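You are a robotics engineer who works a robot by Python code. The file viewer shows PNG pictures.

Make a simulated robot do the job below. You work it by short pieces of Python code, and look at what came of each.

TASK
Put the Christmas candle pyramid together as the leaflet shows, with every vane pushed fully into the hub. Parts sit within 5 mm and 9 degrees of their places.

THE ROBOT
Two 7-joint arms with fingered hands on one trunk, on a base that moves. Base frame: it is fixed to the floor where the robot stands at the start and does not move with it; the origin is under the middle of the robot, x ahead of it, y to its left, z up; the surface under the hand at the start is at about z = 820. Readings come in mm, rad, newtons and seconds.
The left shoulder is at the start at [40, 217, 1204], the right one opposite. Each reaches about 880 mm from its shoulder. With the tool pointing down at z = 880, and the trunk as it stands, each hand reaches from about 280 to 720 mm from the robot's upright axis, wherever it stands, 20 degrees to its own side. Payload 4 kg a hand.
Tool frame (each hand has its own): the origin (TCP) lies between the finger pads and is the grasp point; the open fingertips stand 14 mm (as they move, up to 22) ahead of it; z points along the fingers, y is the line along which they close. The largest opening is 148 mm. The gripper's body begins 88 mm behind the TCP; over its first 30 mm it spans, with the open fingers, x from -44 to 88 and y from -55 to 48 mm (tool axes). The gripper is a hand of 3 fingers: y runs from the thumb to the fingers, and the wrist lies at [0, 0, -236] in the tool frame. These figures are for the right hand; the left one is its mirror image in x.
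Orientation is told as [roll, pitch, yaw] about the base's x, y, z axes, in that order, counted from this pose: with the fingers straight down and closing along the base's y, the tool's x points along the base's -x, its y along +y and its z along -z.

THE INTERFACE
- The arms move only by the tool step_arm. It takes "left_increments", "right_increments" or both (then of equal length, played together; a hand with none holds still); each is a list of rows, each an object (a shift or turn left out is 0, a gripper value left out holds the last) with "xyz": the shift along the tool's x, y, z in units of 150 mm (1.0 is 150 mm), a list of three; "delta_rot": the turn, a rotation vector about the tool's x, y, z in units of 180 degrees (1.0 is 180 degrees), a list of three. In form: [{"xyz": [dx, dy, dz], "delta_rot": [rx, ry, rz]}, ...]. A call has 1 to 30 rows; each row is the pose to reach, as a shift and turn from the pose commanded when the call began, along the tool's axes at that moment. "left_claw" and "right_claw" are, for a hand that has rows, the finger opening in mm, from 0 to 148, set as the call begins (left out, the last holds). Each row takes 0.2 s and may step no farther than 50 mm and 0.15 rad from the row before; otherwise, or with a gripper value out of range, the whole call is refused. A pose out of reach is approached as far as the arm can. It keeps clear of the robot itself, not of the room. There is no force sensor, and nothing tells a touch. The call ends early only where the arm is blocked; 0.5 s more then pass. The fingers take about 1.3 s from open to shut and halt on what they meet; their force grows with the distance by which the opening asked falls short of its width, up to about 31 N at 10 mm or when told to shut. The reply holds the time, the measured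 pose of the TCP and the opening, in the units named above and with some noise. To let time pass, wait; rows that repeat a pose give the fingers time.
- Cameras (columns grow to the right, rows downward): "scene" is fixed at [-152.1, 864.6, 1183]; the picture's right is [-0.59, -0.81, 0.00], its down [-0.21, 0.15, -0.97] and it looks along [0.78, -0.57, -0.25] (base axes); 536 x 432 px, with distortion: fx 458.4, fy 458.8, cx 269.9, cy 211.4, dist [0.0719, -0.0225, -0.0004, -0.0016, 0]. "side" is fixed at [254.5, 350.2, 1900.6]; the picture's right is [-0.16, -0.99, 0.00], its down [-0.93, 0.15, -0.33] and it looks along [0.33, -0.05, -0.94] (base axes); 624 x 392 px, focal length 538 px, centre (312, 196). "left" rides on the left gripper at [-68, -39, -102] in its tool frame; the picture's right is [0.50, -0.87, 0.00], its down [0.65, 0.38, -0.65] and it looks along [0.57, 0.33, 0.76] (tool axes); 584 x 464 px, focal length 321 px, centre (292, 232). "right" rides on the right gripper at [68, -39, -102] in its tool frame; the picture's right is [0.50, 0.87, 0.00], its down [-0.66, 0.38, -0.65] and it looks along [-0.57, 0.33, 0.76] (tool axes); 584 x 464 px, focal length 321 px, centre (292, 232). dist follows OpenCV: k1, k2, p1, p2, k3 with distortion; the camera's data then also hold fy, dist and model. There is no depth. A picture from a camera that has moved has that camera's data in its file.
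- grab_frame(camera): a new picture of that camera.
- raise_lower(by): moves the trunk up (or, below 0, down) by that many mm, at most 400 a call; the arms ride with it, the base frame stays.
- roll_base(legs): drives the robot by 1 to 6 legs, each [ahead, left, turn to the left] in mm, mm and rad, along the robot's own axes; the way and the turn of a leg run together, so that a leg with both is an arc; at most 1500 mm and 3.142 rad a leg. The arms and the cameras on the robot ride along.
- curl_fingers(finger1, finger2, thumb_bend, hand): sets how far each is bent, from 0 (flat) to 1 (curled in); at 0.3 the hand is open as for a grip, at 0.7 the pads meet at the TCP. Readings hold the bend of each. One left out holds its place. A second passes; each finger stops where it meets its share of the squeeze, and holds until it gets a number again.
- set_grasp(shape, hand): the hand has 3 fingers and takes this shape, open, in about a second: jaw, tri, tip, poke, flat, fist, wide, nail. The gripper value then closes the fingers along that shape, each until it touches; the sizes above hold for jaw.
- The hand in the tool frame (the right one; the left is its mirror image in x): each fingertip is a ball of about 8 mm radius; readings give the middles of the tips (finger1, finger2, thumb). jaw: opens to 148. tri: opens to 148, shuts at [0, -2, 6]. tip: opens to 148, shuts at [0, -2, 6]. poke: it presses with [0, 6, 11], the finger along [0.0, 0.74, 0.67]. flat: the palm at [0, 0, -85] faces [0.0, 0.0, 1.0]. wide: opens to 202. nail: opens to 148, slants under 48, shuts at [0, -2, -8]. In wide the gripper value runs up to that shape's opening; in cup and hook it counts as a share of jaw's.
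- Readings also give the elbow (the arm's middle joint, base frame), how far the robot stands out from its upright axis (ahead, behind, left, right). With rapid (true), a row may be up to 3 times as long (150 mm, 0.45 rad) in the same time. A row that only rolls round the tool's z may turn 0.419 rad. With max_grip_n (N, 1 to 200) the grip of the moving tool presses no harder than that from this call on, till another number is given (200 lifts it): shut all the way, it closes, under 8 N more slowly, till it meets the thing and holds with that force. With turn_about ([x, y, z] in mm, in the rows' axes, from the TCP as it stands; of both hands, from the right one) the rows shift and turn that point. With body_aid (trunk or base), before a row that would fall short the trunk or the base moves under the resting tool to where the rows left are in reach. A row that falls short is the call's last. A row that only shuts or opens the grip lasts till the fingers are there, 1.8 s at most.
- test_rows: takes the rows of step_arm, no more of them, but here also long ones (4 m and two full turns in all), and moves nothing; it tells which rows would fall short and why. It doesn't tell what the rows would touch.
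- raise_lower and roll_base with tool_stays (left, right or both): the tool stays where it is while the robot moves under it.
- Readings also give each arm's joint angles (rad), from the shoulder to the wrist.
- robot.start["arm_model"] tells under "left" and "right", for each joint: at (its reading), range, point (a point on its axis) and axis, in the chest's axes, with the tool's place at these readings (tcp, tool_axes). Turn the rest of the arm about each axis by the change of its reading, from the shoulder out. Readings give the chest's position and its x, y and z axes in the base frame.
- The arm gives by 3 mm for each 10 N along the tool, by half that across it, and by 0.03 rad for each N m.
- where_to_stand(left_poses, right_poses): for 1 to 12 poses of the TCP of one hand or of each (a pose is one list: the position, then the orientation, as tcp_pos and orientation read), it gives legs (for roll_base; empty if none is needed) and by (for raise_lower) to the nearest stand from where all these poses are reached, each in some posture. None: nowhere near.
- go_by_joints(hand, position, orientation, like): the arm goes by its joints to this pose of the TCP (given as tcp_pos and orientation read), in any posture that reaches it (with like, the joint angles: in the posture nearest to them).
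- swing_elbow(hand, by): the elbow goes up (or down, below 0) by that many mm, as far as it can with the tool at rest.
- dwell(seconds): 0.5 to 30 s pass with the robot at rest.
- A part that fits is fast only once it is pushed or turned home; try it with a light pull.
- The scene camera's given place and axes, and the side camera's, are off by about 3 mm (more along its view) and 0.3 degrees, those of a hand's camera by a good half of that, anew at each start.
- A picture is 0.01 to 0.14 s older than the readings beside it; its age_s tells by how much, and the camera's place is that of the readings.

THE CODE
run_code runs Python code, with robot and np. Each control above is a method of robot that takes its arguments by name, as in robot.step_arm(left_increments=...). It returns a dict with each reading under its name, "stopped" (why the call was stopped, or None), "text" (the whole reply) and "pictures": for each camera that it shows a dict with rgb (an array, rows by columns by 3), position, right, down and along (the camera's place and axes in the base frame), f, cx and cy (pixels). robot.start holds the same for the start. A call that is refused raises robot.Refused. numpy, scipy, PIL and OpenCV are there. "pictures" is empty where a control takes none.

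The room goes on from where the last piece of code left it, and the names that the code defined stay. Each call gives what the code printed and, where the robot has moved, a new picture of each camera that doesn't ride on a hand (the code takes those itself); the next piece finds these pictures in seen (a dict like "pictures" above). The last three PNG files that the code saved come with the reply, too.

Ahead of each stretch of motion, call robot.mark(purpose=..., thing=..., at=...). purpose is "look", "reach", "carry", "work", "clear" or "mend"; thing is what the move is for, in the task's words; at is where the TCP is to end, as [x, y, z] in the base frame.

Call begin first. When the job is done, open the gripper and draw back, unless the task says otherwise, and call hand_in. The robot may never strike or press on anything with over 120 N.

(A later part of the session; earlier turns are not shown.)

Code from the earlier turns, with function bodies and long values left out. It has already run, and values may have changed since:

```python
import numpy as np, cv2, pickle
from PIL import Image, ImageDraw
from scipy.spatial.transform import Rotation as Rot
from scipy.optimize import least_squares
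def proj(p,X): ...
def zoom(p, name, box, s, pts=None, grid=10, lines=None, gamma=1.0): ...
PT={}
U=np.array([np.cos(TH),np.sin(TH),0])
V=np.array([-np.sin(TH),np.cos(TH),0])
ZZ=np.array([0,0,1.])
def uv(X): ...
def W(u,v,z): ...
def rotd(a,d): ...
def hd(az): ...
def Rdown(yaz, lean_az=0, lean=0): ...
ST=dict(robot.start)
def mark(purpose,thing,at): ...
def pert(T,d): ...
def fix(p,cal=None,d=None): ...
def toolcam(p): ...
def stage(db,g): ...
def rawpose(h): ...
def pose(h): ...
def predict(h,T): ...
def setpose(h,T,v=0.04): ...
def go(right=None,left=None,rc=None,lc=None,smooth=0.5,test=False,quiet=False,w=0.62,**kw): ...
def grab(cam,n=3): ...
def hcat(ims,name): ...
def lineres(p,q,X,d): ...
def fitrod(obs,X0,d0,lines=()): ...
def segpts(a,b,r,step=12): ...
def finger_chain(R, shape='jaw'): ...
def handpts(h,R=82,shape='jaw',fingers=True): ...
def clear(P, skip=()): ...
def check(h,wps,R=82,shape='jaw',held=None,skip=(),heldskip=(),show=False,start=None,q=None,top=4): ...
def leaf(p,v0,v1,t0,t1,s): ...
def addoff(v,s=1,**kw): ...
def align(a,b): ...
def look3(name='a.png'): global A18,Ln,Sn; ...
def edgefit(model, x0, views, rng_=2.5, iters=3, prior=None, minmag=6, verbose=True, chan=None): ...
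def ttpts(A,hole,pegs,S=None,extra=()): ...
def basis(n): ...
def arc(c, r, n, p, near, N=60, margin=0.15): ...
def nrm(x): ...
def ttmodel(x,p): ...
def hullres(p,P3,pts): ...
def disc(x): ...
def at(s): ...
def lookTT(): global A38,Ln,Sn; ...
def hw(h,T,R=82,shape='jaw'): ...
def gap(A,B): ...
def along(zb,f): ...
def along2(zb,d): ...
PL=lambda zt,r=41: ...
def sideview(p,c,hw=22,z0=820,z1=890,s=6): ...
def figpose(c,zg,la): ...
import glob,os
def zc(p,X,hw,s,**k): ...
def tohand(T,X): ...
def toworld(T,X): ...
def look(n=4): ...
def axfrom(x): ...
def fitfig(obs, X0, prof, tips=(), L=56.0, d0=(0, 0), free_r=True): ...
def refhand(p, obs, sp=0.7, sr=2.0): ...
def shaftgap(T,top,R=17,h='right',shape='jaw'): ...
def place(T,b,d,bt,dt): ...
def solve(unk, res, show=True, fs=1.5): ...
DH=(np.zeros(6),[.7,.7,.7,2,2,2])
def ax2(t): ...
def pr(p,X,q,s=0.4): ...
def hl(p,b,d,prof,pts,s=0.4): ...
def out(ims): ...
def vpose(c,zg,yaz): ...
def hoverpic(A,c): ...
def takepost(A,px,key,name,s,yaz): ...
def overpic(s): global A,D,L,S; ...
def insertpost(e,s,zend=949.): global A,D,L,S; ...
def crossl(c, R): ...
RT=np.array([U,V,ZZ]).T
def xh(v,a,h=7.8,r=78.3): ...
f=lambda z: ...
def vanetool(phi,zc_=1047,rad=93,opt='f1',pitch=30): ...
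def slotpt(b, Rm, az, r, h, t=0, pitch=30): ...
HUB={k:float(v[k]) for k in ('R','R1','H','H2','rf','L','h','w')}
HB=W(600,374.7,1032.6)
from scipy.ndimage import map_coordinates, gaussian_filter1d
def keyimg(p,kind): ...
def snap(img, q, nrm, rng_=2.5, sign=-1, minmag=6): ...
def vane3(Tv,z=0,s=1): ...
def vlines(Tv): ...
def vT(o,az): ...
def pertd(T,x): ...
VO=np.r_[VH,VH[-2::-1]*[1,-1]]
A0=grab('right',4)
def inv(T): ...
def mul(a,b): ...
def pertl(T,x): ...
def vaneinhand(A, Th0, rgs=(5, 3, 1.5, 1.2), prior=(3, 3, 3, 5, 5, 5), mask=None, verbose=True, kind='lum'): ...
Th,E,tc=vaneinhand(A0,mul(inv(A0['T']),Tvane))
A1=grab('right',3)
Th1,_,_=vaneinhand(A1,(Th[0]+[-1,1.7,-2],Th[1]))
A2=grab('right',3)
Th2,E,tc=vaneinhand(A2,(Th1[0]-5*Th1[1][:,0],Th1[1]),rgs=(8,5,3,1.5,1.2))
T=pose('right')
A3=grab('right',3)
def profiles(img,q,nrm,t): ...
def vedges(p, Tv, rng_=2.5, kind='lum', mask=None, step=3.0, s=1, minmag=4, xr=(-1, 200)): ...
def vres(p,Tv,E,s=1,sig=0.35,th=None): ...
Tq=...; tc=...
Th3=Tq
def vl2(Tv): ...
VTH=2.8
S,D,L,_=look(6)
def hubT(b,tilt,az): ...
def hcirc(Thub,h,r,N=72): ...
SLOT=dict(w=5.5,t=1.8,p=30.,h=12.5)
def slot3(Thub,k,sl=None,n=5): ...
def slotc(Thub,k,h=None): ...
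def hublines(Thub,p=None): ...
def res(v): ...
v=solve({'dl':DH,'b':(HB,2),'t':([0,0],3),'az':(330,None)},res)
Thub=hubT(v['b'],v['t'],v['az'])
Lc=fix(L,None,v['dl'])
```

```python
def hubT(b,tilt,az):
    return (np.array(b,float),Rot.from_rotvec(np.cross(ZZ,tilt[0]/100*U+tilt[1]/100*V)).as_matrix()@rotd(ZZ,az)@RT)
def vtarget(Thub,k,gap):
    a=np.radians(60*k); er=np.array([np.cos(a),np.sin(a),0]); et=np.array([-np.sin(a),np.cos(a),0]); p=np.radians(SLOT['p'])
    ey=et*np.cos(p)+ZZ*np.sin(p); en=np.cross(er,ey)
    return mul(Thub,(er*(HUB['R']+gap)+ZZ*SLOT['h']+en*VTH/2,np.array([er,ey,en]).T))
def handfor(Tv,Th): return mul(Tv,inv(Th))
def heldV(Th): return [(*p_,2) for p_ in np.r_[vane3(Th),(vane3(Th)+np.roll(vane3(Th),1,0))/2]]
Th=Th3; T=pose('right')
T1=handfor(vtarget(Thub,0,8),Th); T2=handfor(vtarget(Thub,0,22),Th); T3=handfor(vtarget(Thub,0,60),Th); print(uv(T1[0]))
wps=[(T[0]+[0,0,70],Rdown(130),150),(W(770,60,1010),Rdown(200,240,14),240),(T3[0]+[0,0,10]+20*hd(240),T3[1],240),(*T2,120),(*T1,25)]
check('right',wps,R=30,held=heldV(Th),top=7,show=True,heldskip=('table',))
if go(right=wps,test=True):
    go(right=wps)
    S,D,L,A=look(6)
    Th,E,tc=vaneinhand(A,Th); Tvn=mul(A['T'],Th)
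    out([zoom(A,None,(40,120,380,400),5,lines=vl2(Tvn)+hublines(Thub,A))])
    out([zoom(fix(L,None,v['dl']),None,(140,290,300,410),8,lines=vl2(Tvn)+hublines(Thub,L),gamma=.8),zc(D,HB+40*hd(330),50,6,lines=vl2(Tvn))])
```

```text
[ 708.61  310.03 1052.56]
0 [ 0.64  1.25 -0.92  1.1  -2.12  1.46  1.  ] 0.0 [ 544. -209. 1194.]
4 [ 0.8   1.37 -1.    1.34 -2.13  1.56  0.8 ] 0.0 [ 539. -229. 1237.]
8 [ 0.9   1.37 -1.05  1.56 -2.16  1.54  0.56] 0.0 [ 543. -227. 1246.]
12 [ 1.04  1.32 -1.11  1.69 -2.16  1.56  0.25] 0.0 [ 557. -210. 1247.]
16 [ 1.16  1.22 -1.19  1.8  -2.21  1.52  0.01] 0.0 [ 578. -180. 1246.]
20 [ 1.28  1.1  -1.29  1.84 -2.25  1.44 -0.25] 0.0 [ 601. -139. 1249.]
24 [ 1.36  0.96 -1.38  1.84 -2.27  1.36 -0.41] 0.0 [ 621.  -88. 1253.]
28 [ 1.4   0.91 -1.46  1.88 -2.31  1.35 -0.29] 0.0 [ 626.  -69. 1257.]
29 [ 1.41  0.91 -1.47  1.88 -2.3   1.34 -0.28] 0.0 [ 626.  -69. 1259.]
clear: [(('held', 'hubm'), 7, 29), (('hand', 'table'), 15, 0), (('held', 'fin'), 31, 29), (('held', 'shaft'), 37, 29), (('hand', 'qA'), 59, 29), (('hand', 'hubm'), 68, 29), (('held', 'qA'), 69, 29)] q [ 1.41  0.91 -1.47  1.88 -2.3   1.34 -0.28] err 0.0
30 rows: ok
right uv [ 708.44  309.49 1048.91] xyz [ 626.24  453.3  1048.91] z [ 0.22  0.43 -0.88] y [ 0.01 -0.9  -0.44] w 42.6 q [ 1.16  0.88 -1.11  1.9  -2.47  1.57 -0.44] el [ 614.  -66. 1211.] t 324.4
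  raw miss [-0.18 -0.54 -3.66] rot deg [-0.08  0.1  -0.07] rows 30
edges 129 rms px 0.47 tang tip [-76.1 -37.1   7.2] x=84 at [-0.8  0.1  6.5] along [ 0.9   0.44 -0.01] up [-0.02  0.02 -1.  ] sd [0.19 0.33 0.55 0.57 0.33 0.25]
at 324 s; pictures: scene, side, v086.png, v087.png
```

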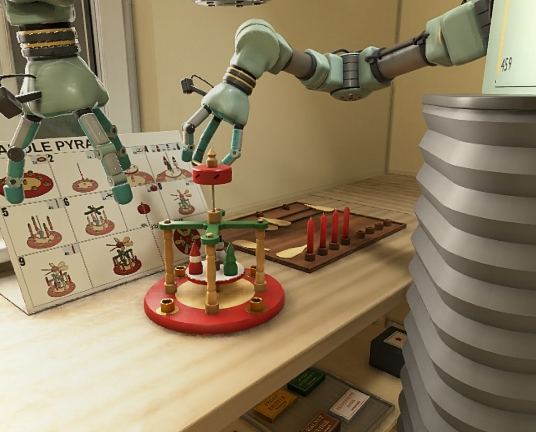

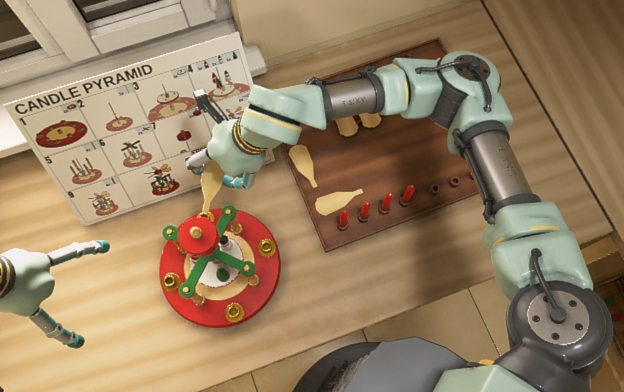

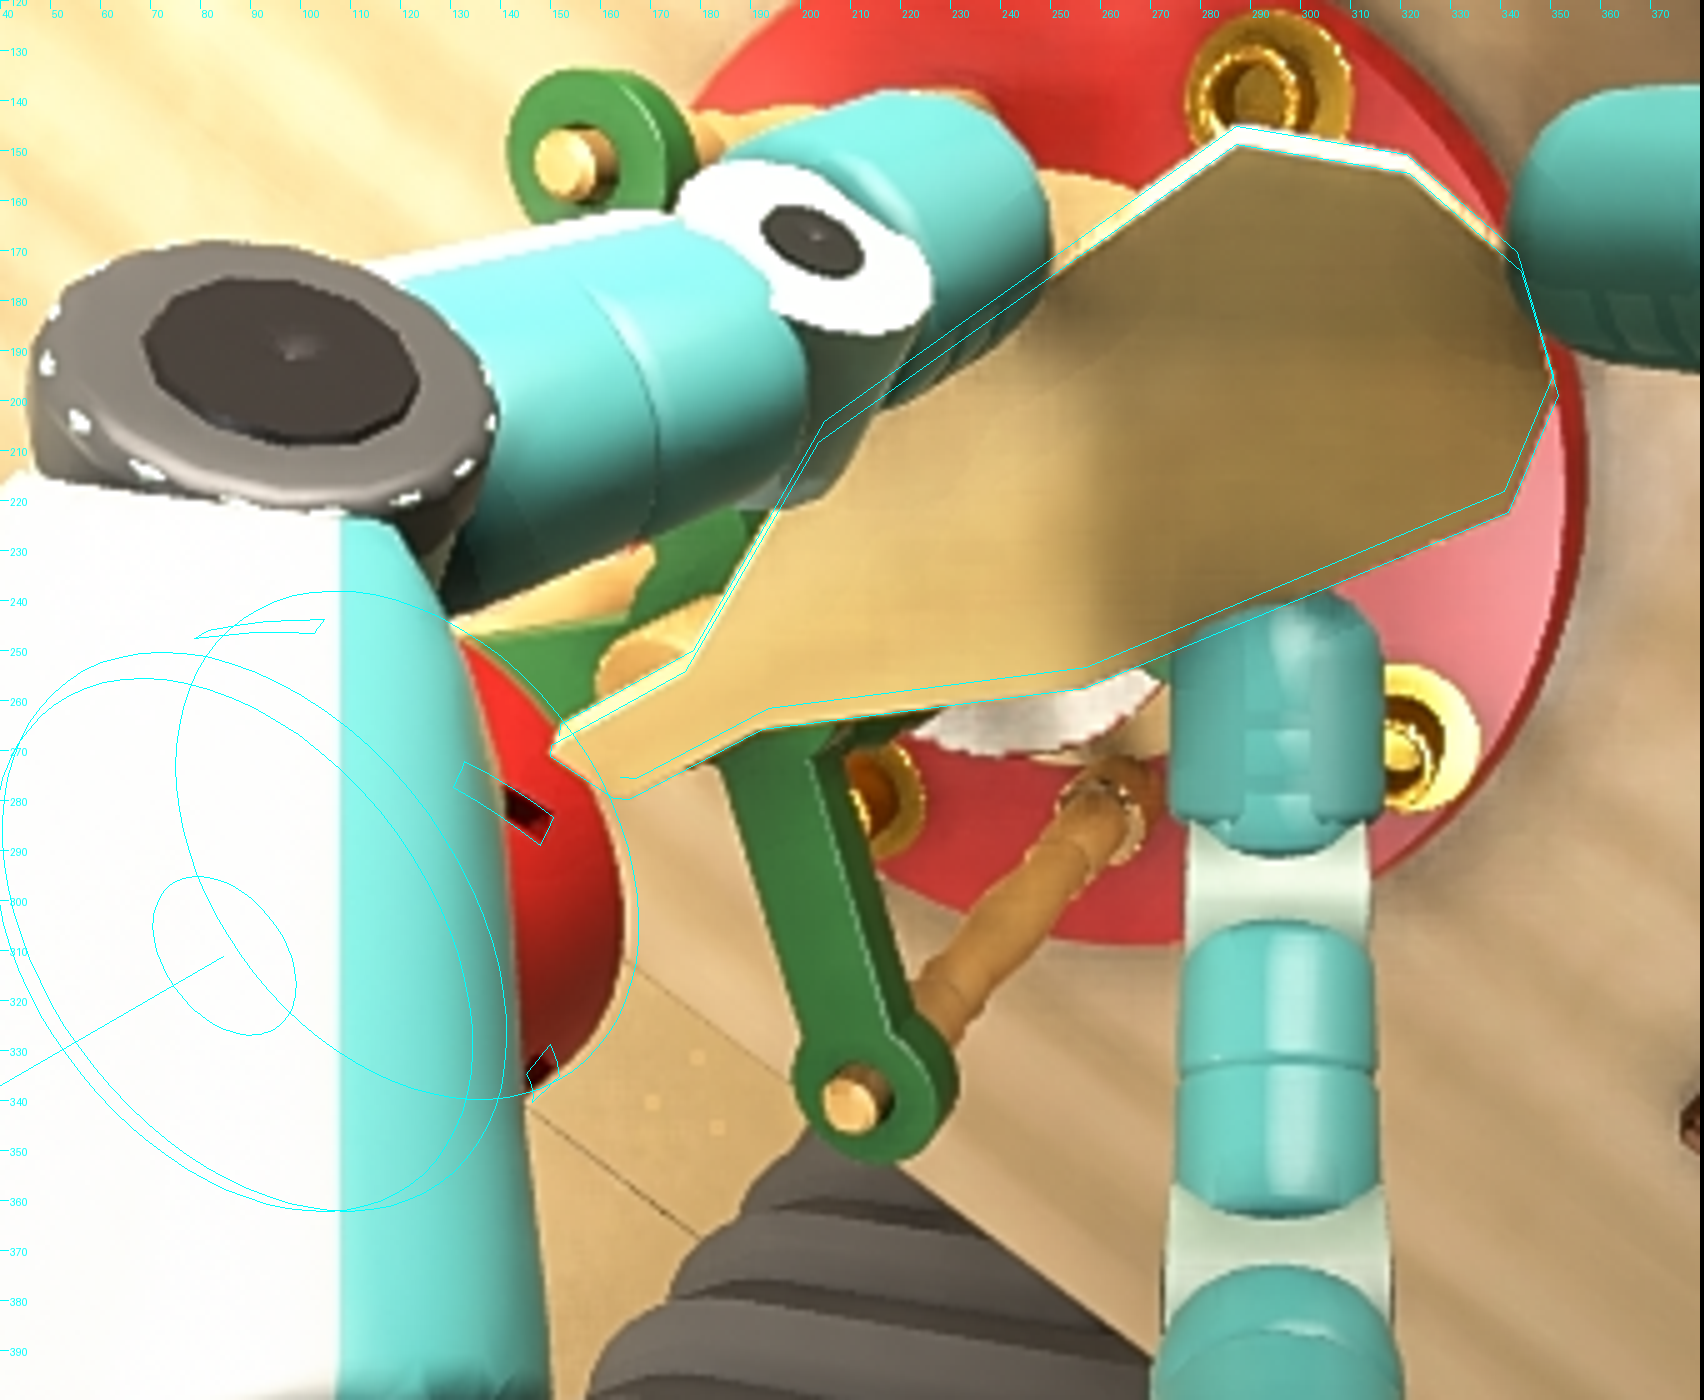

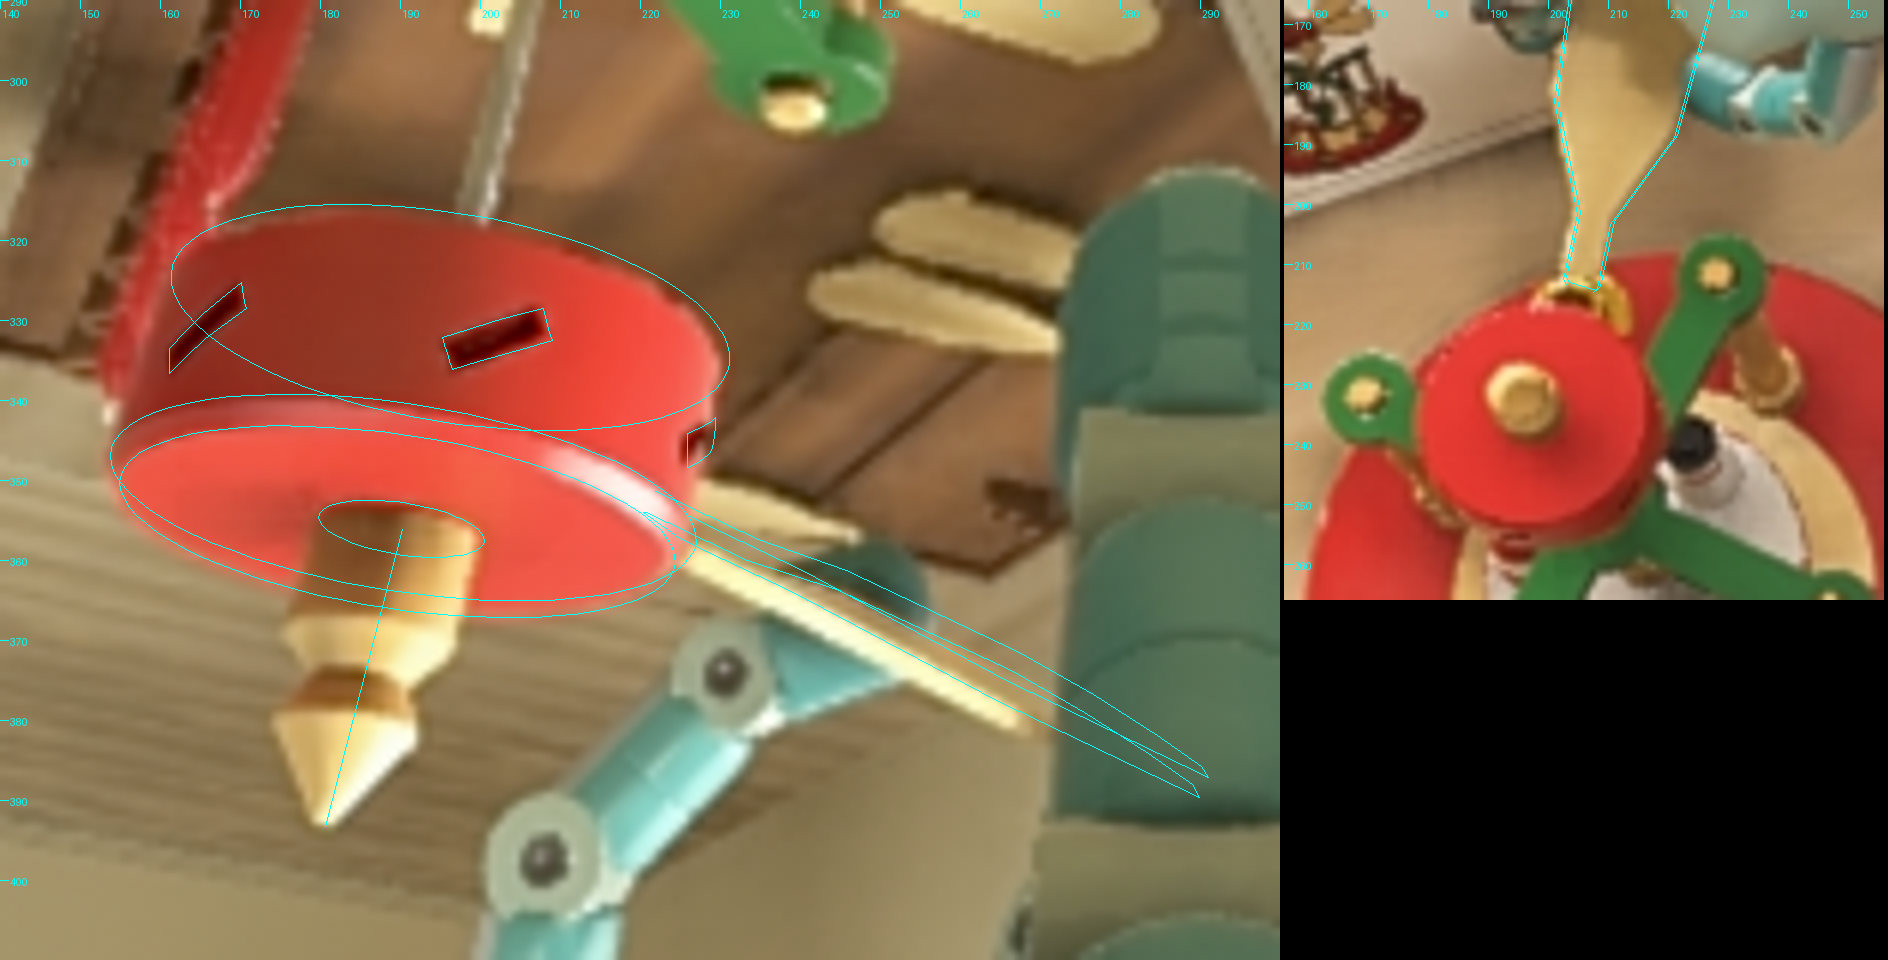

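```python
from scipy.spatial import ConvexHull
HP=dict(R=32.3,Rb=30.8,hb=1.5,H2=21.2,H=23.6,R1=30.4,rf=9.1,hf=35.5,rb=7.6,hbe=44.3,L=54.2,w=5.3,t=1.6,p=30.,h=12.3)
def isred(c): return c[0]>1.55*c[1] and c[0]>1.55*c[2] and c[0]>45
def iswood(c): return c[0]>=c[1]-4 and c[1]>c[2]*0.98 and c[1]>0.55*c[0]
def hubcurves(Thub,P):
    sl={k:P[k] for k in('w','t','p','h')}; HUB['R']=P['R']
    C={'body':np.vstack([hcirc(Thub,h,r,48) for h,r in((0,P['Rb']),(P['hb'],P['R']),(P['H2'],P['R']),(P['H'],P['R1']))]),
       'cone':np.vstack([hcirc(Thub,P['hbe'],P['rb'],24),hcirc(Thub,P['L']-0.3,0.4,6)]),
       'stem':np.vstack([hcirc(Thub,P['H'],P['rf'],24),hcirc(Thub,P['hf'],P['rf'],24)])}
    for k in range(6): C['s%d'%k]=slot3(Thub,k,sl,3)[:-1]
    return C
def poly2(p,C,name):
    Q=proj(p,C[name])
    if name[0]=='s' and name[1:].isdigit():
        if np.sum(Q[:,0]*np.roll(Q[:,1],-1)-Q[:,1]*np.roll(Q[:,0],-1))<0: Q=Q[::-1]
        return Q,None
    h=ConvexHull(Q).vertices; return Q[h],h
def polydist(Q,pts):
    d=np.roll(Q,-1,0)-Q; L2=(d**2).sum(1)+1e-12; rel=pts[:,None]-Q[None]; t=np.clip((rel*d).sum(2)/L2,0,1); e=rel-t[...,None]*d; D2=(e**2).sum(2); i=D2.argmin(1); k=np.arange(len(pts))
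    return np.sqrt(D2[k,i])*np.sign(rel[k,i,0]*d[i,1]-rel[k,i,1]*d[i,0])
def hedges(p,Thub,P,rng_=2.,block=None):
    C=hubcurves(Thub,P); rgb=p['rgb'].astype(float); tt=np.arange(-rng_-3,rng_+3.01,0.25); E={}; ax=Thub[1][:,2]
    for name in C:
        slot=name[0]=='s' and name[1:].isdigit()
        if slot:
            c=C[name].mean(0); er=c-Thub[0]; er-=ax*(er@ax); w_=p['position']-c
            if er@w_/np.linalg.norm(er)/np.linalg.norm(w_)<0.35: continue
        Q,h=poly2(p,C,name); d=np.roll(Q,-1,0)-Q; Ls=np.linalg.norm(d,axis=1); cs=np.r_[0,np.cumsum(Ls)]; s_=np.arange(0.5,cs[-1],1.5 if slot else 2.5); i=np.searchsorted(cs,s_,'right')-1
        q=Q[i]+d[i]*((s_-cs[i])/Ls[i])[:,None]; nr=np.c_[d[i,1],-d[i,0]]/Ls[i,None]; keep=(q>4).all(1)&(q[:,0]<rgb.shape[1]-4)&(q[:,1]<rgb.shape[0]-4)
        if name in('stem','cone'): keep&=Ls[i]>0.6*Ls.max()
        if block is not None: keep&=~block(q)
        q,nr=q[keep],nr[keep]
        if not len(q): continue
        PR=np.stack([profiles(rgb[...,c],q,nr,tt) for c in range(3)],-1); dP=gaussian_filter1d(PR,1.6,axis=1,order=1)*4; G=dP[...,0] if slot else np.linalg.norm(dP,axis=2)/1.7; o=[]
        for k in range(len(q)):
            g=G[k]; m=np.where(np.abs(tt)<=rng_,g,-1e3).argmax(); a,b,c=g[m-1:m+2]
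            if b<(8 if slot else 6) or b<a or b<c: continue
            ci,co=PR[k,m-(4 if slot else 7)],PR[k,m+7]
            if slot: ok=isred(co) and ci[0]<0.8*co[0]
            elif name=='body': ok=isred(ci) and not(co[1]>co[0]+25 and co[2]>co[0]+15) 
            else: ok=iswood(ci)
            if ok: o.append(q[k]+(tt[m]+0.125*(a-c)/(a-2*b+c-1e-9))*nr[k])
        if o: E[name]=np.array(o)
    return E
def hres(p,C,E,sig=0.35):
    r=[polydist(poly2(p,C,n)[0],e)/sig/np.sqrt(max(1,len(e)/(14 if n=='body' else 6))) for n,e in E.items()]
    return np.concatenate(r) if r else np.zeros(0)
def drawE(im,box,s,*Es):
    d=ImageDraw.Draw(im)
    for E in Es:
        pts=np.vstack(list(E.values())) if isinstance(E,dict) and E else (E[:,1:3] if len(E) else [])
        for x,y in pts: x=(x-box[0])*s;y=(y-box[1])*s; d.ellipse([x-1.5,y-1.5,x+1.5,y+1.5],fill=(0,0,255))
    return im
for nm,p,box,s_ in (('S',S,(180,140,250,200),9),('L',L,(140,300,290,410),6)):
    pass
LM={'tA':W(652.1,319.3,967.1),'tB':W(542.1,321.9,967.1),'tC':W(544.4,432.1,967.1),'tD':W(654.6,430.1,967.1),'boss':W(599.2,375.4,981.2)}
lm=list(LM.values())+[PT[k] for k in('cA','cB','cC','cD')]
out([zoom(A,None,(130,110,350,360),4,pts=lm),zoom(L,None,(90,130,290,320),5,pts=lm)])
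```

```text
at 324 s; pictures: v088.png
```

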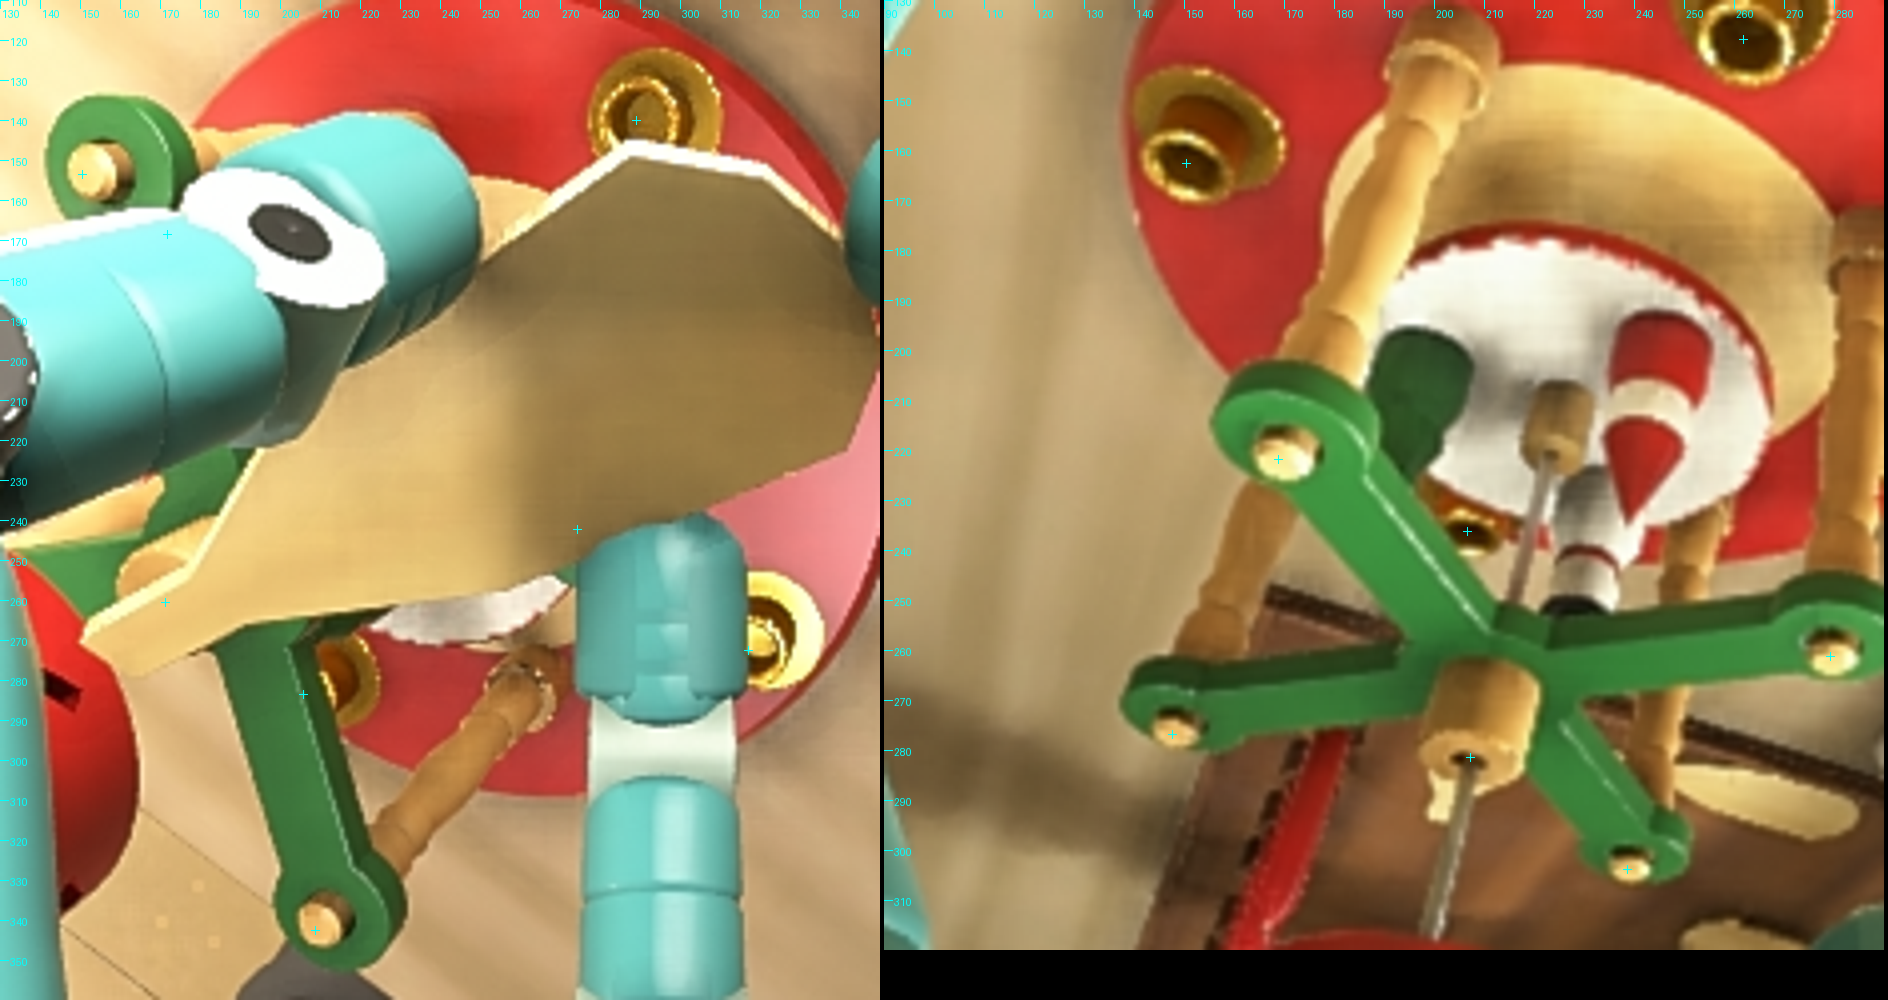

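```python
import json
fs=sorted(glob.glob('pics/*_right.json'),key=lambda f:int(os.path.basename(f).split('_')[0]))
print(len(fs),open(fs[-1]).read()[:400])
sel=[]
for f in fs[-90:]:
    j=json.load(open(f)); sel.append((f,np.round(uv(np.array(j['position']))).tolist()))
prev=None
for f,p_ in sel:
    if p_!=prev: print(f,p_)
    prev=p_
```

```text
574 {"position": [670.8, 447.9, 1168.3], "right": [0.6591, -0.6999, -0.2752], "down": [-0.6443, -0.7143, 0.2732], "along": [-0.3877, -0.0028, -0.9217], "f": 321.4, "cx": 292.0, "cy": 232.0, "age_s": 0.038}
pics/1481_right.json [670.0, 375.0, 1163.0]
pics/1485_right.json [677.0, 374.0, 1100.0]
pics/1509_right.json [674.0, 377.0, 1082.0]
pics/1534_right.json [674.0, 375.0, 1082.0]
pics/1536_right.json [758.0, -39.0, 1005.0]
pics/1564_right.json [758.0, -42.0, 948.0]
pics/1572_right.json [758.0, -43.0, 967.0]
pics/1578_right.json [677.0, 373.0, 1183.0]
pics/1602_right.json [679.0, 375.0, 1166.0]
pics/1622_right.json [680.0, 375.0, 1156.0]
pics/1642_right.json [680.0, 373.0, 1154.0]
pics/1668_right.json [679.0, 373.0, 1151.0]
pics/1671_right.json [763.0, -205.0, 988.0]
pics/1699_right.json [757.0, -203.0, 944.0]
pics/1706_right.json [757.0, -203.0, 943.0]
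pics/1711_right.json [757.0, -204.0, 944.0]
pics/1717_right.json [758.0, -205.0, 956.0]
pics/1749_right.json [751.0, 295.0, 1168.0]
at 324 s; pictures: none, as the robot has not moved
```

```python
def loadavg(lo,hi,cam='right'):
    f=[x for x in glob.glob('pics/*_%s.png'%cam) if lo<=int(os.path.basename(x).split('_')[0])<hi]
    return np.clip(np.mean([np.array(Image.open(x).convert('RGB'),float) for x in f],0)+.5,0,255).astype(np.uint8)
HH=dict(tc); HH['rgb']=loadavg(1578,1602); HH['cam']='tool'
# start: hub in the tool frame
Thh=(np.array([-0.78,0.24,20.12]),Rdown(240).T@rotd(ZZ,330)@RT)
Lr=[(LM['tC'],(170,222.2)),(LM['tB'],(148.3,277)),(LM['tD'],(280,261.8)),(LM['tA'],(239,303.8)),(LM['boss'],(207.3,281.7)),(PT['cC'],(150,163)),(PT['cD'],(261.3,139))]
Lc=refhand(L,Lr); dl=Lc['d']
xh_=np.zeros(6); xw=np.r_[uv(Thub[0]),0,0,330.8]; keys=list(HP); hp0=np.array([HP[k] for k in keys]); hp=hp0.copy()
fingers=lambda q:((q[:,0]<232)&(q[:,1]<200)&(q[:,1]>140))|((q[:,0]>358)&(q[:,1]<190)&(q[:,1]>140))
for rg in (2.5,1.5,1.2):
    P=dict(zip(keys,hp)); Tw=hubT(W(*xw[:3]),xw[3:5],xw[5])
    Es=[hedges(HH,pertl(Thh,xh_),P,rg,fingers),hedges(fix(L,None,dl),Tw,P,rg),hedges(S,Tw,P,1.2),hedges(D,Tw,P,1.2)]
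    def res(v):
        P=dict(zip(keys,v['hp'])); Tw=hubT(W(*v['xw'][:3]),v['xw'][3:5],v['xw'][5]); C=hubcurves(Tw,P); L_=fix(L,None,v['dl'])
        return [hres(HH,hubcurves(pertl(Thh,v['xh']),P),Es[0],0.25),hres(L_,C,Es[1]),hres(S,C,Es[2],0.5),hres(D,C,Es[3],0.5),np.concatenate([pr(L_,X,q,0.5) for X,q in Lr]),
                (np.r_[v['hp']]-hp0)/np.array([.15,1,1,1,.5,1,.5,1,.5,1,1,.5,.5,3,.7])]
    v=solve({'xh':(xh_,5),'xw':(xw,5),'hp':(hp,None),'dl':DH},res,show=False,fs=1); xh_,xw,hp,dl=v['xh'],v['xw'],v['hp'],v['dl']
    print({k:len(e) for k,e in Es[0].items()},{k:len(e) for k,e in Es[1].items()},[np.sqrt((r**2).mean()).round(2) for r in res(v)])
print(dict(zip(keys,hp.round(2))),xw.round(2),xh_.round(2),uv(dl[:3]))
HP=dict(zip(keys,hp)); Thub=hubT(W(*xw[:3]),xw[3:5],xw[5]); SLOT={k:HP[k] for k in('w','t','p','h')}
def hublines(Thub,p):
    C=hubcurves(Thub,HP); o=[]
    for n in C:
        if n[0]=='s' and n[1:].isdigit():
            c=C[n].mean(0)
            if (c-toworld(Thub,[0,0,SLOT['h']])[0])@(p['position']-c)>0: o.append(np.r_[C[n],C[n][:1]])
        else: h=poly2(p,C,n)[1]; o.append(C[n][np.r_[h,h[0]]])
    return o
bx=(205,100,385,285)
out([drawE(zoom(HH,None,bx,5,lines=hublines(pertl(Thh,xh_),HH)),bx,5,Es[0]),drawE(zoom(fix(L,None,dl),None,(145,305,240,400),10,lines=hublines(Thub,fix(L,None,dl))),(145,305),10,Es[1])])
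```

```text
hand corr [-0.38  0.28  0.02] [ 0.4 -0.3 -0.4] res [-0.7  0.1 -0.3  0.2 -0.5 -0.3 -0.1  0.2  0.3  0.1  0.8  0.   0.7 -0.8]
{'body': 142, 'cone': 17, 'stem': 16} {'body': 77, 'cone': 12, 'stem': 9, 's2': 22, 's3': 19} [np.float64(0.81), np.float64(0.56), np.float64(0.54), np.float64(0.8), np.float64(0.99), np.float64(0.57)]
{'body': 145, 'cone': 18, 'stem': 18} {'body': 78, 'cone': 12, 'stem': 10, 's2': 22, 's3': 19} [np.float64(0.79), np.float64(0.48), np.float64(0.45), np.float64(0.72), np.float64(0.96), np.float64(0.63)]
{'body': 139, 'cone': 15, 'stem': 14} {'body': 76, 'cone': 12, 'stem': 9, 's2': 22, 's3': 18} [np.float64(0.62), np.float64(0.45), np.float64(0.45), np.float64(0.78), np.float64(0.96), np.float64(0.62)]
{'R': np.float64(32.09), 'Rb': np.float64(30.43), 'hb': np.float64(1.9), 'H2': np.float64(21.61), 'H': np.float64(23.46), 'R1': np.float64(30.47), 'rf': np.float64(8.76), 'hf': np.float64(35.02), 'rb': np.float64(7.67), 'hbe': np.float64(44.65), 'L': np.float64(54.8), 'w': np.float64(5.25), 't': np.float64(1.66), 'p': np.float64(34.07), 'h': np.float64(12.59)} [ 600.87  374.26 1032.94    0.14    0.21  330.47] [ 0.84  0.22  0.81 -0.98 -0.2  -0.2 ] [-0.38  0.42 -0.3 ]
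at 324 s; pictures: v089.png
```

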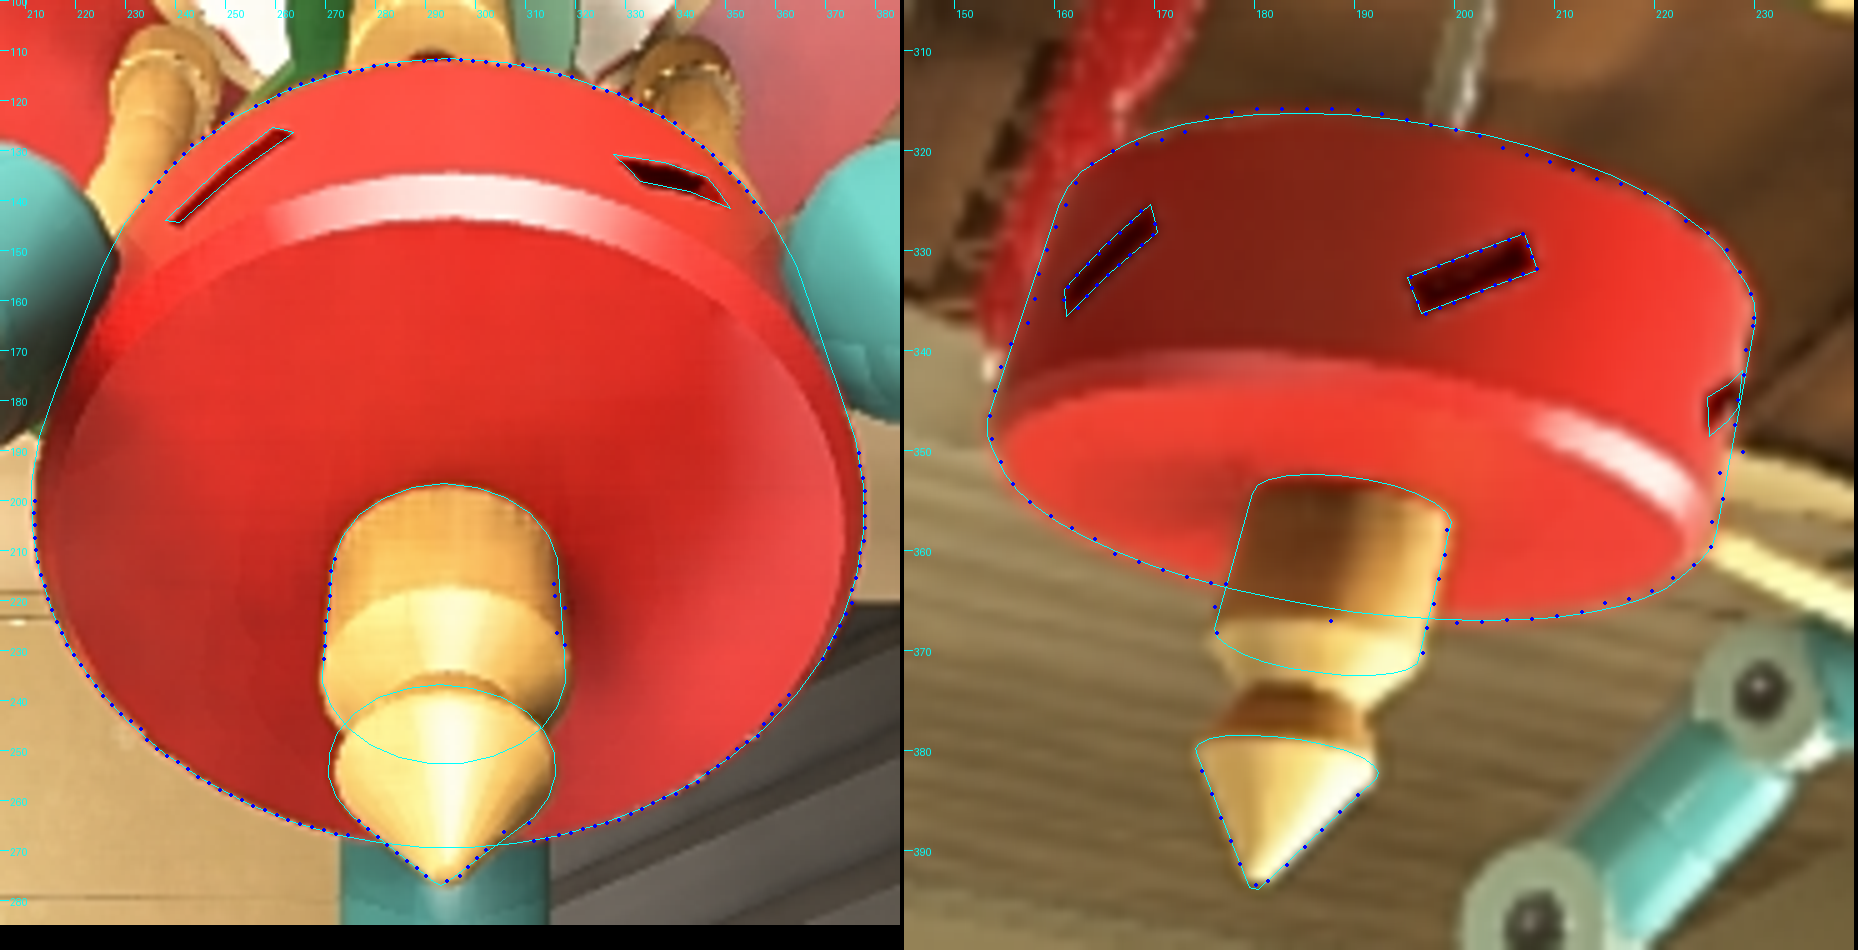

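```python
HP['p']=34.5; SLOT={k:HP[k] for k in('w','t','p','h')}
def bandedges(p,Tv,rng_=2.,edges=(1,2,3),block=None):
    # the bright near rim of a vane seen nearly edge-on
    Q=proj(p,vane3(Tv)); Qb=proj(p,vane3(Tv,-VTH)); img=keyimg(p,'lum'); tt=np.arange(-rng_-2,rng_+7,0.25); o=[]
    for i in edges:
        j=i+1; L_=np.linalg.norm(Q[j]-Q[i])
        if L_<4: continue
        t=np.linspace(1/L_,1-1.5/L_,max(int(L_/2),2)); q=Q[i]+np.outer(t,Q[j]-Q[i]); qb=Qb[i]+np.outer(t,Qb[j]-Qb[i]); d=(Q[j]-Q[i])/L_; n1=np.array([d[1],-d[0]])
        if ((qb-q)@n1).mean()<0: n1=-n1
        w=(qb-q)@n1; G=gaussian_filter1d(profiles(img,q,np.tile(n1,(len(q),1)),tt),1.6,axis=1,order=1)*4
        for k in range(len(q)):
            if block is not None and block(q[k][None])[0]: continue
            g=G[k]; m=np.where(np.abs(tt)<=rng_,g-np.interp(tt+w[k],tt,g),-1e3).argmax(); got=[]
            for lev,m0,sg in((0,m,1),(1,m+int(round(4*w[k])),-1)):
                lo,hi=max(m0-3,1),min(m0+4,len(tt)-1); mm=lo+(sg*g[lo:hi]).argmax(); a,b,c=sg*g[mm-1:mm+2]
                if b>=10 and b>=a and b>=c: got.append((i,*(q[k]+(tt[mm]+0.125*(a-c)/(a-2*b+c-1e-9))*n1),lev))
            if len(got)==2: o+=got
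    return np.array(o).reshape(-1,4)
def teal(p,grow=2):
    from scipy.ndimage import binary_dilation
    im=p['rgb'].astype(float); m=binary_dilation((im[...,1]>im[...,0]+6)&(im[...,2]>im[...,0]-4),iterations=grow)
    return lambda q:m[np.clip(q[:,1].astype(int),0,m.shape[0]-1),np.clip(q[:,0].astype(int),0,m.shape[1]-1)]
def hubblock(p,Thub,grow=2):
    Q=poly2(p,hubcurves(Thub,HP),'body')[0]; return lambda q:polydist(Q,q)<grow
def vaneblock(p,Tv,grow=2):
    import cv2
    m=np.zeros(p['rgb'].shape[:2],np.uint8)
    for z in(0,-VTH): cv2.fillPoly(m,[np.round(proj(p,vane3(Tv,z))-.5).astype(np.int32)],1)
    m=cv2.dilate(m,np.ones((2*grow+1,2*grow+1),np.uint8))>0
    return lambda q:m[np.clip(q[:,1].astype(int),0,m.shape[0]-1),np.clip(q[:,0].astype(int),0,m.shape[1]-1)]
def relpose(Thub,Tv,k=0):
    # tang's tip centre in the slot's frame: gap, along the slot, across it (up), and angles
    Ts=vtarget(Thub,k,0); r=mul(inv(Ts),Tv); return r[0],np.degrees(Rot.from_matrix(r[1]).as_rotvec())
def joint(S,D,L,A,Th0,xw0,Ar=(),Lr=(),dA0=np.zeros(6),dL0=np.zeros(6),rgs=(3,1.5,1.2),k=0,others=(),sA=1.5,pics=True):
    st={'dA':dA0.copy(),'dL':dL0.copy(),'xv':np.zeros(6),'xw':np.array(xw0,float)}; tcA={**A,**toolcam(A)}
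    vh=lambda x:pertl(pertl(pertl(Th0,[70,0,0,0,0,0]),x),[-70,0,0,0,0,0])
    tA,tL,tS,tD=teal(A),teal(L),teal(S,1),teal(D,1)
    def unpack(v):
        A_=fix(A,None,v['dA']); L_=fix(L,None,v['dL']); Th=vh(v['xv']); return A_,L_,Th,mul(A_['T'],Th),hubT(W(*v['xw'][:3]),v['xw'][3:5],v['xw'][5])
    for rg in rgs:
        A_,L_,Th,Tv,Tw=unpack(st); hbA,hbL,hbD=hubblock(A_,Tw),hubblock(L_,Tw),hubblock(D,Tw,1)
        ins=relpose(Tw,Tv,k)[0][0]; ov=[vtarget(Tw,j,-20) for j in others]
        def blk(p,t_,own=True):
            bs=[vaneblock(p,x,1 if p is S or p is D else 2) for x in ov+([Tv] if own else [])]
            return lambda q:t_(q)|np.any([b(q) for b in bs]+[np.zeros(len(q),bool)],0)
        EvA=vedges(tcA,Th,min(rg,2),xr=(max(-1,1-ins),200)); EvD=vedges(D,Tv,1.5,mask=lambda q:not(hbD(q[None])[0] or tD(q[None])[0]))
        EvL=bandedges(L_,Tv,rg,block=lambda q:hbL(q)|(q[:,0]>269))
        bA=blk(A_,tA); EhA=hedges(A_,Tw,HP,rg,bA); EhA={n:e for n,e in EhA.items() if n not in('cone','stem')}
        EhL=hedges(L_,Tw,HP,min(rg,2),blk(L_,tL,False)); EhS=hedges(S,Tw,HP,1.2,blk(S,tS,False)); EhD=hedges(D,Tw,HP,1.2,blk(D,tD))
        def res(v):
            A_,L_,Th,Tv,Tw=unpack(v); C=hubcurves(Tw,HP)
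            return [vres(tcA,Th,EvA),vres(D,Tv,EvD,sig=.6),vres(L_,Tv,EvL,sig=.4),hres(A_,C,EhA),hres(L_,C,EhL),hres(S,C,EhS,.5),hres(D,C,EhD,.6),
                    np.concatenate([pr(A_,X,q,.7) for X,q in Ar]+[np.zeros(0)]),np.concatenate([pr(L_,X,q,.5) for X,q in Lr]+[np.zeros(0)]),
                    v['dA']/np.array([sA]*3+[3]*3),v['dL']/np.array([.8]*3+[2]*3),v['xv']/np.array([2,2,2,3,3,3]),(v['xw']-xw0)/np.array([3,3,1,4,4,10])]
        ks=list(st); x0=np.concatenate([st[k_] for k_ in ks]); un=lambda x:{k_:x[6*i:6*i+6] for i,k_ in enumerate(ks)}
        s=least_squares(lambda x:np.concatenate(res(un(x))),x0,loss='soft_l1',f_scale=1,x_scale='jac',max_nfev=15); st=un(s.x)
    A_,L_,Th,Tv,Tw=unpack(st); cov=np.linalg.inv(s.jac.T@s.jac)
    def g(x): u_=unpack(un(x)); return np.concatenate(relpose(u_[4],u_[3],k))
    g0=g(s.x); J=np.array([(g(s.x+1e-3*e)-g0)/1e-3 for e in np.eye(len(s.x))]).T
    print('n',len(EvA),len(EvD),len(EvL),{n:len(e) for n,e in EhA.items()},{n:len(e) for n,e in EhL.items()},'rms',[float(np.sqrt((r**2).mean()).round(2)) if len(r) else None for r in res(st)[:9]])
    print('dA',uv(st['dA'][:3]),'dL',uv(st['dL'][:3]),'hub',st['xw'].round(2),'in hand',Th[0].round(1),Th[1][:,0].round(3),Th[1][:,2].round(3))
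    print('gap, along, across | pitch, nod, yaw:',g0.round(2),'+-',np.sqrt(np.diag(J@cov@J.T)).round(2))
    if pics:
        q=proj(A_,slotc(Tw,k))[0].astype(int); bx=(q[0]-28,q[1]-40,q[0]+52,q[1]+40); bl=(145,305,285,405)
        out([drawE(zoom(A_,None,bx,10,lines=vl2(Tv)+hublines(Tw,A_)),bx,10,EhA,EvA),drawE(zoom(L_,None,bl,8,lines=[x[1:5] for x in vl2(Tv)]+hublines(Tw,L_)),bl,8,EhL,EvL)])
        out([zoom(A_,None,bx,10),zoom(L_,None,bl,8)])
    return dict(A=A_,L=L_,Th=Th,Tv=Tv,Tw=Tw,xw=st['xw'],dA=st['dA'],dL=st['dL'],rel=g0)
Ar=[(LM['tD'],(152.7,153)),(LM['tB'],(210,341.3)),(PT['cA'],(289.3,139.5))]
J=joint(S,D,L,A,Th,xw,Ar,Lr,dA0=np.array([0,0,2.5,0,0,0]),dL0=dl,sA=2.5)
```

```text
n 128 18 42 {'body': 34, 's0': 17} {'body': 75, 'cone': 12, 'stem': 8, 's2': 22, 's3': 18} rms [0.59, 1.24, 0.45, 0.31, 0.48, 0.46, 0.66, 1.02, 0.96]
dA [ 1.56 -0.5   2.23] dL [-0.49  0.42 -0.36] hub [ 600.58  374.43 1032.97    0.3     0.41  329.98] in hand [-76.  -37.3   7. ] [ 0.9   0.44 -0.01] [-0.02  0.02 -1.  ]
gap, along, across | pitch, nod, yaw: [10.63 -0.68 -0.44 -3.92  0.87  0.95] +- [0.37 0.28 0.23 0.4  0.3  0.33]
at 324 s; pictures: v090.png, v091.png
```

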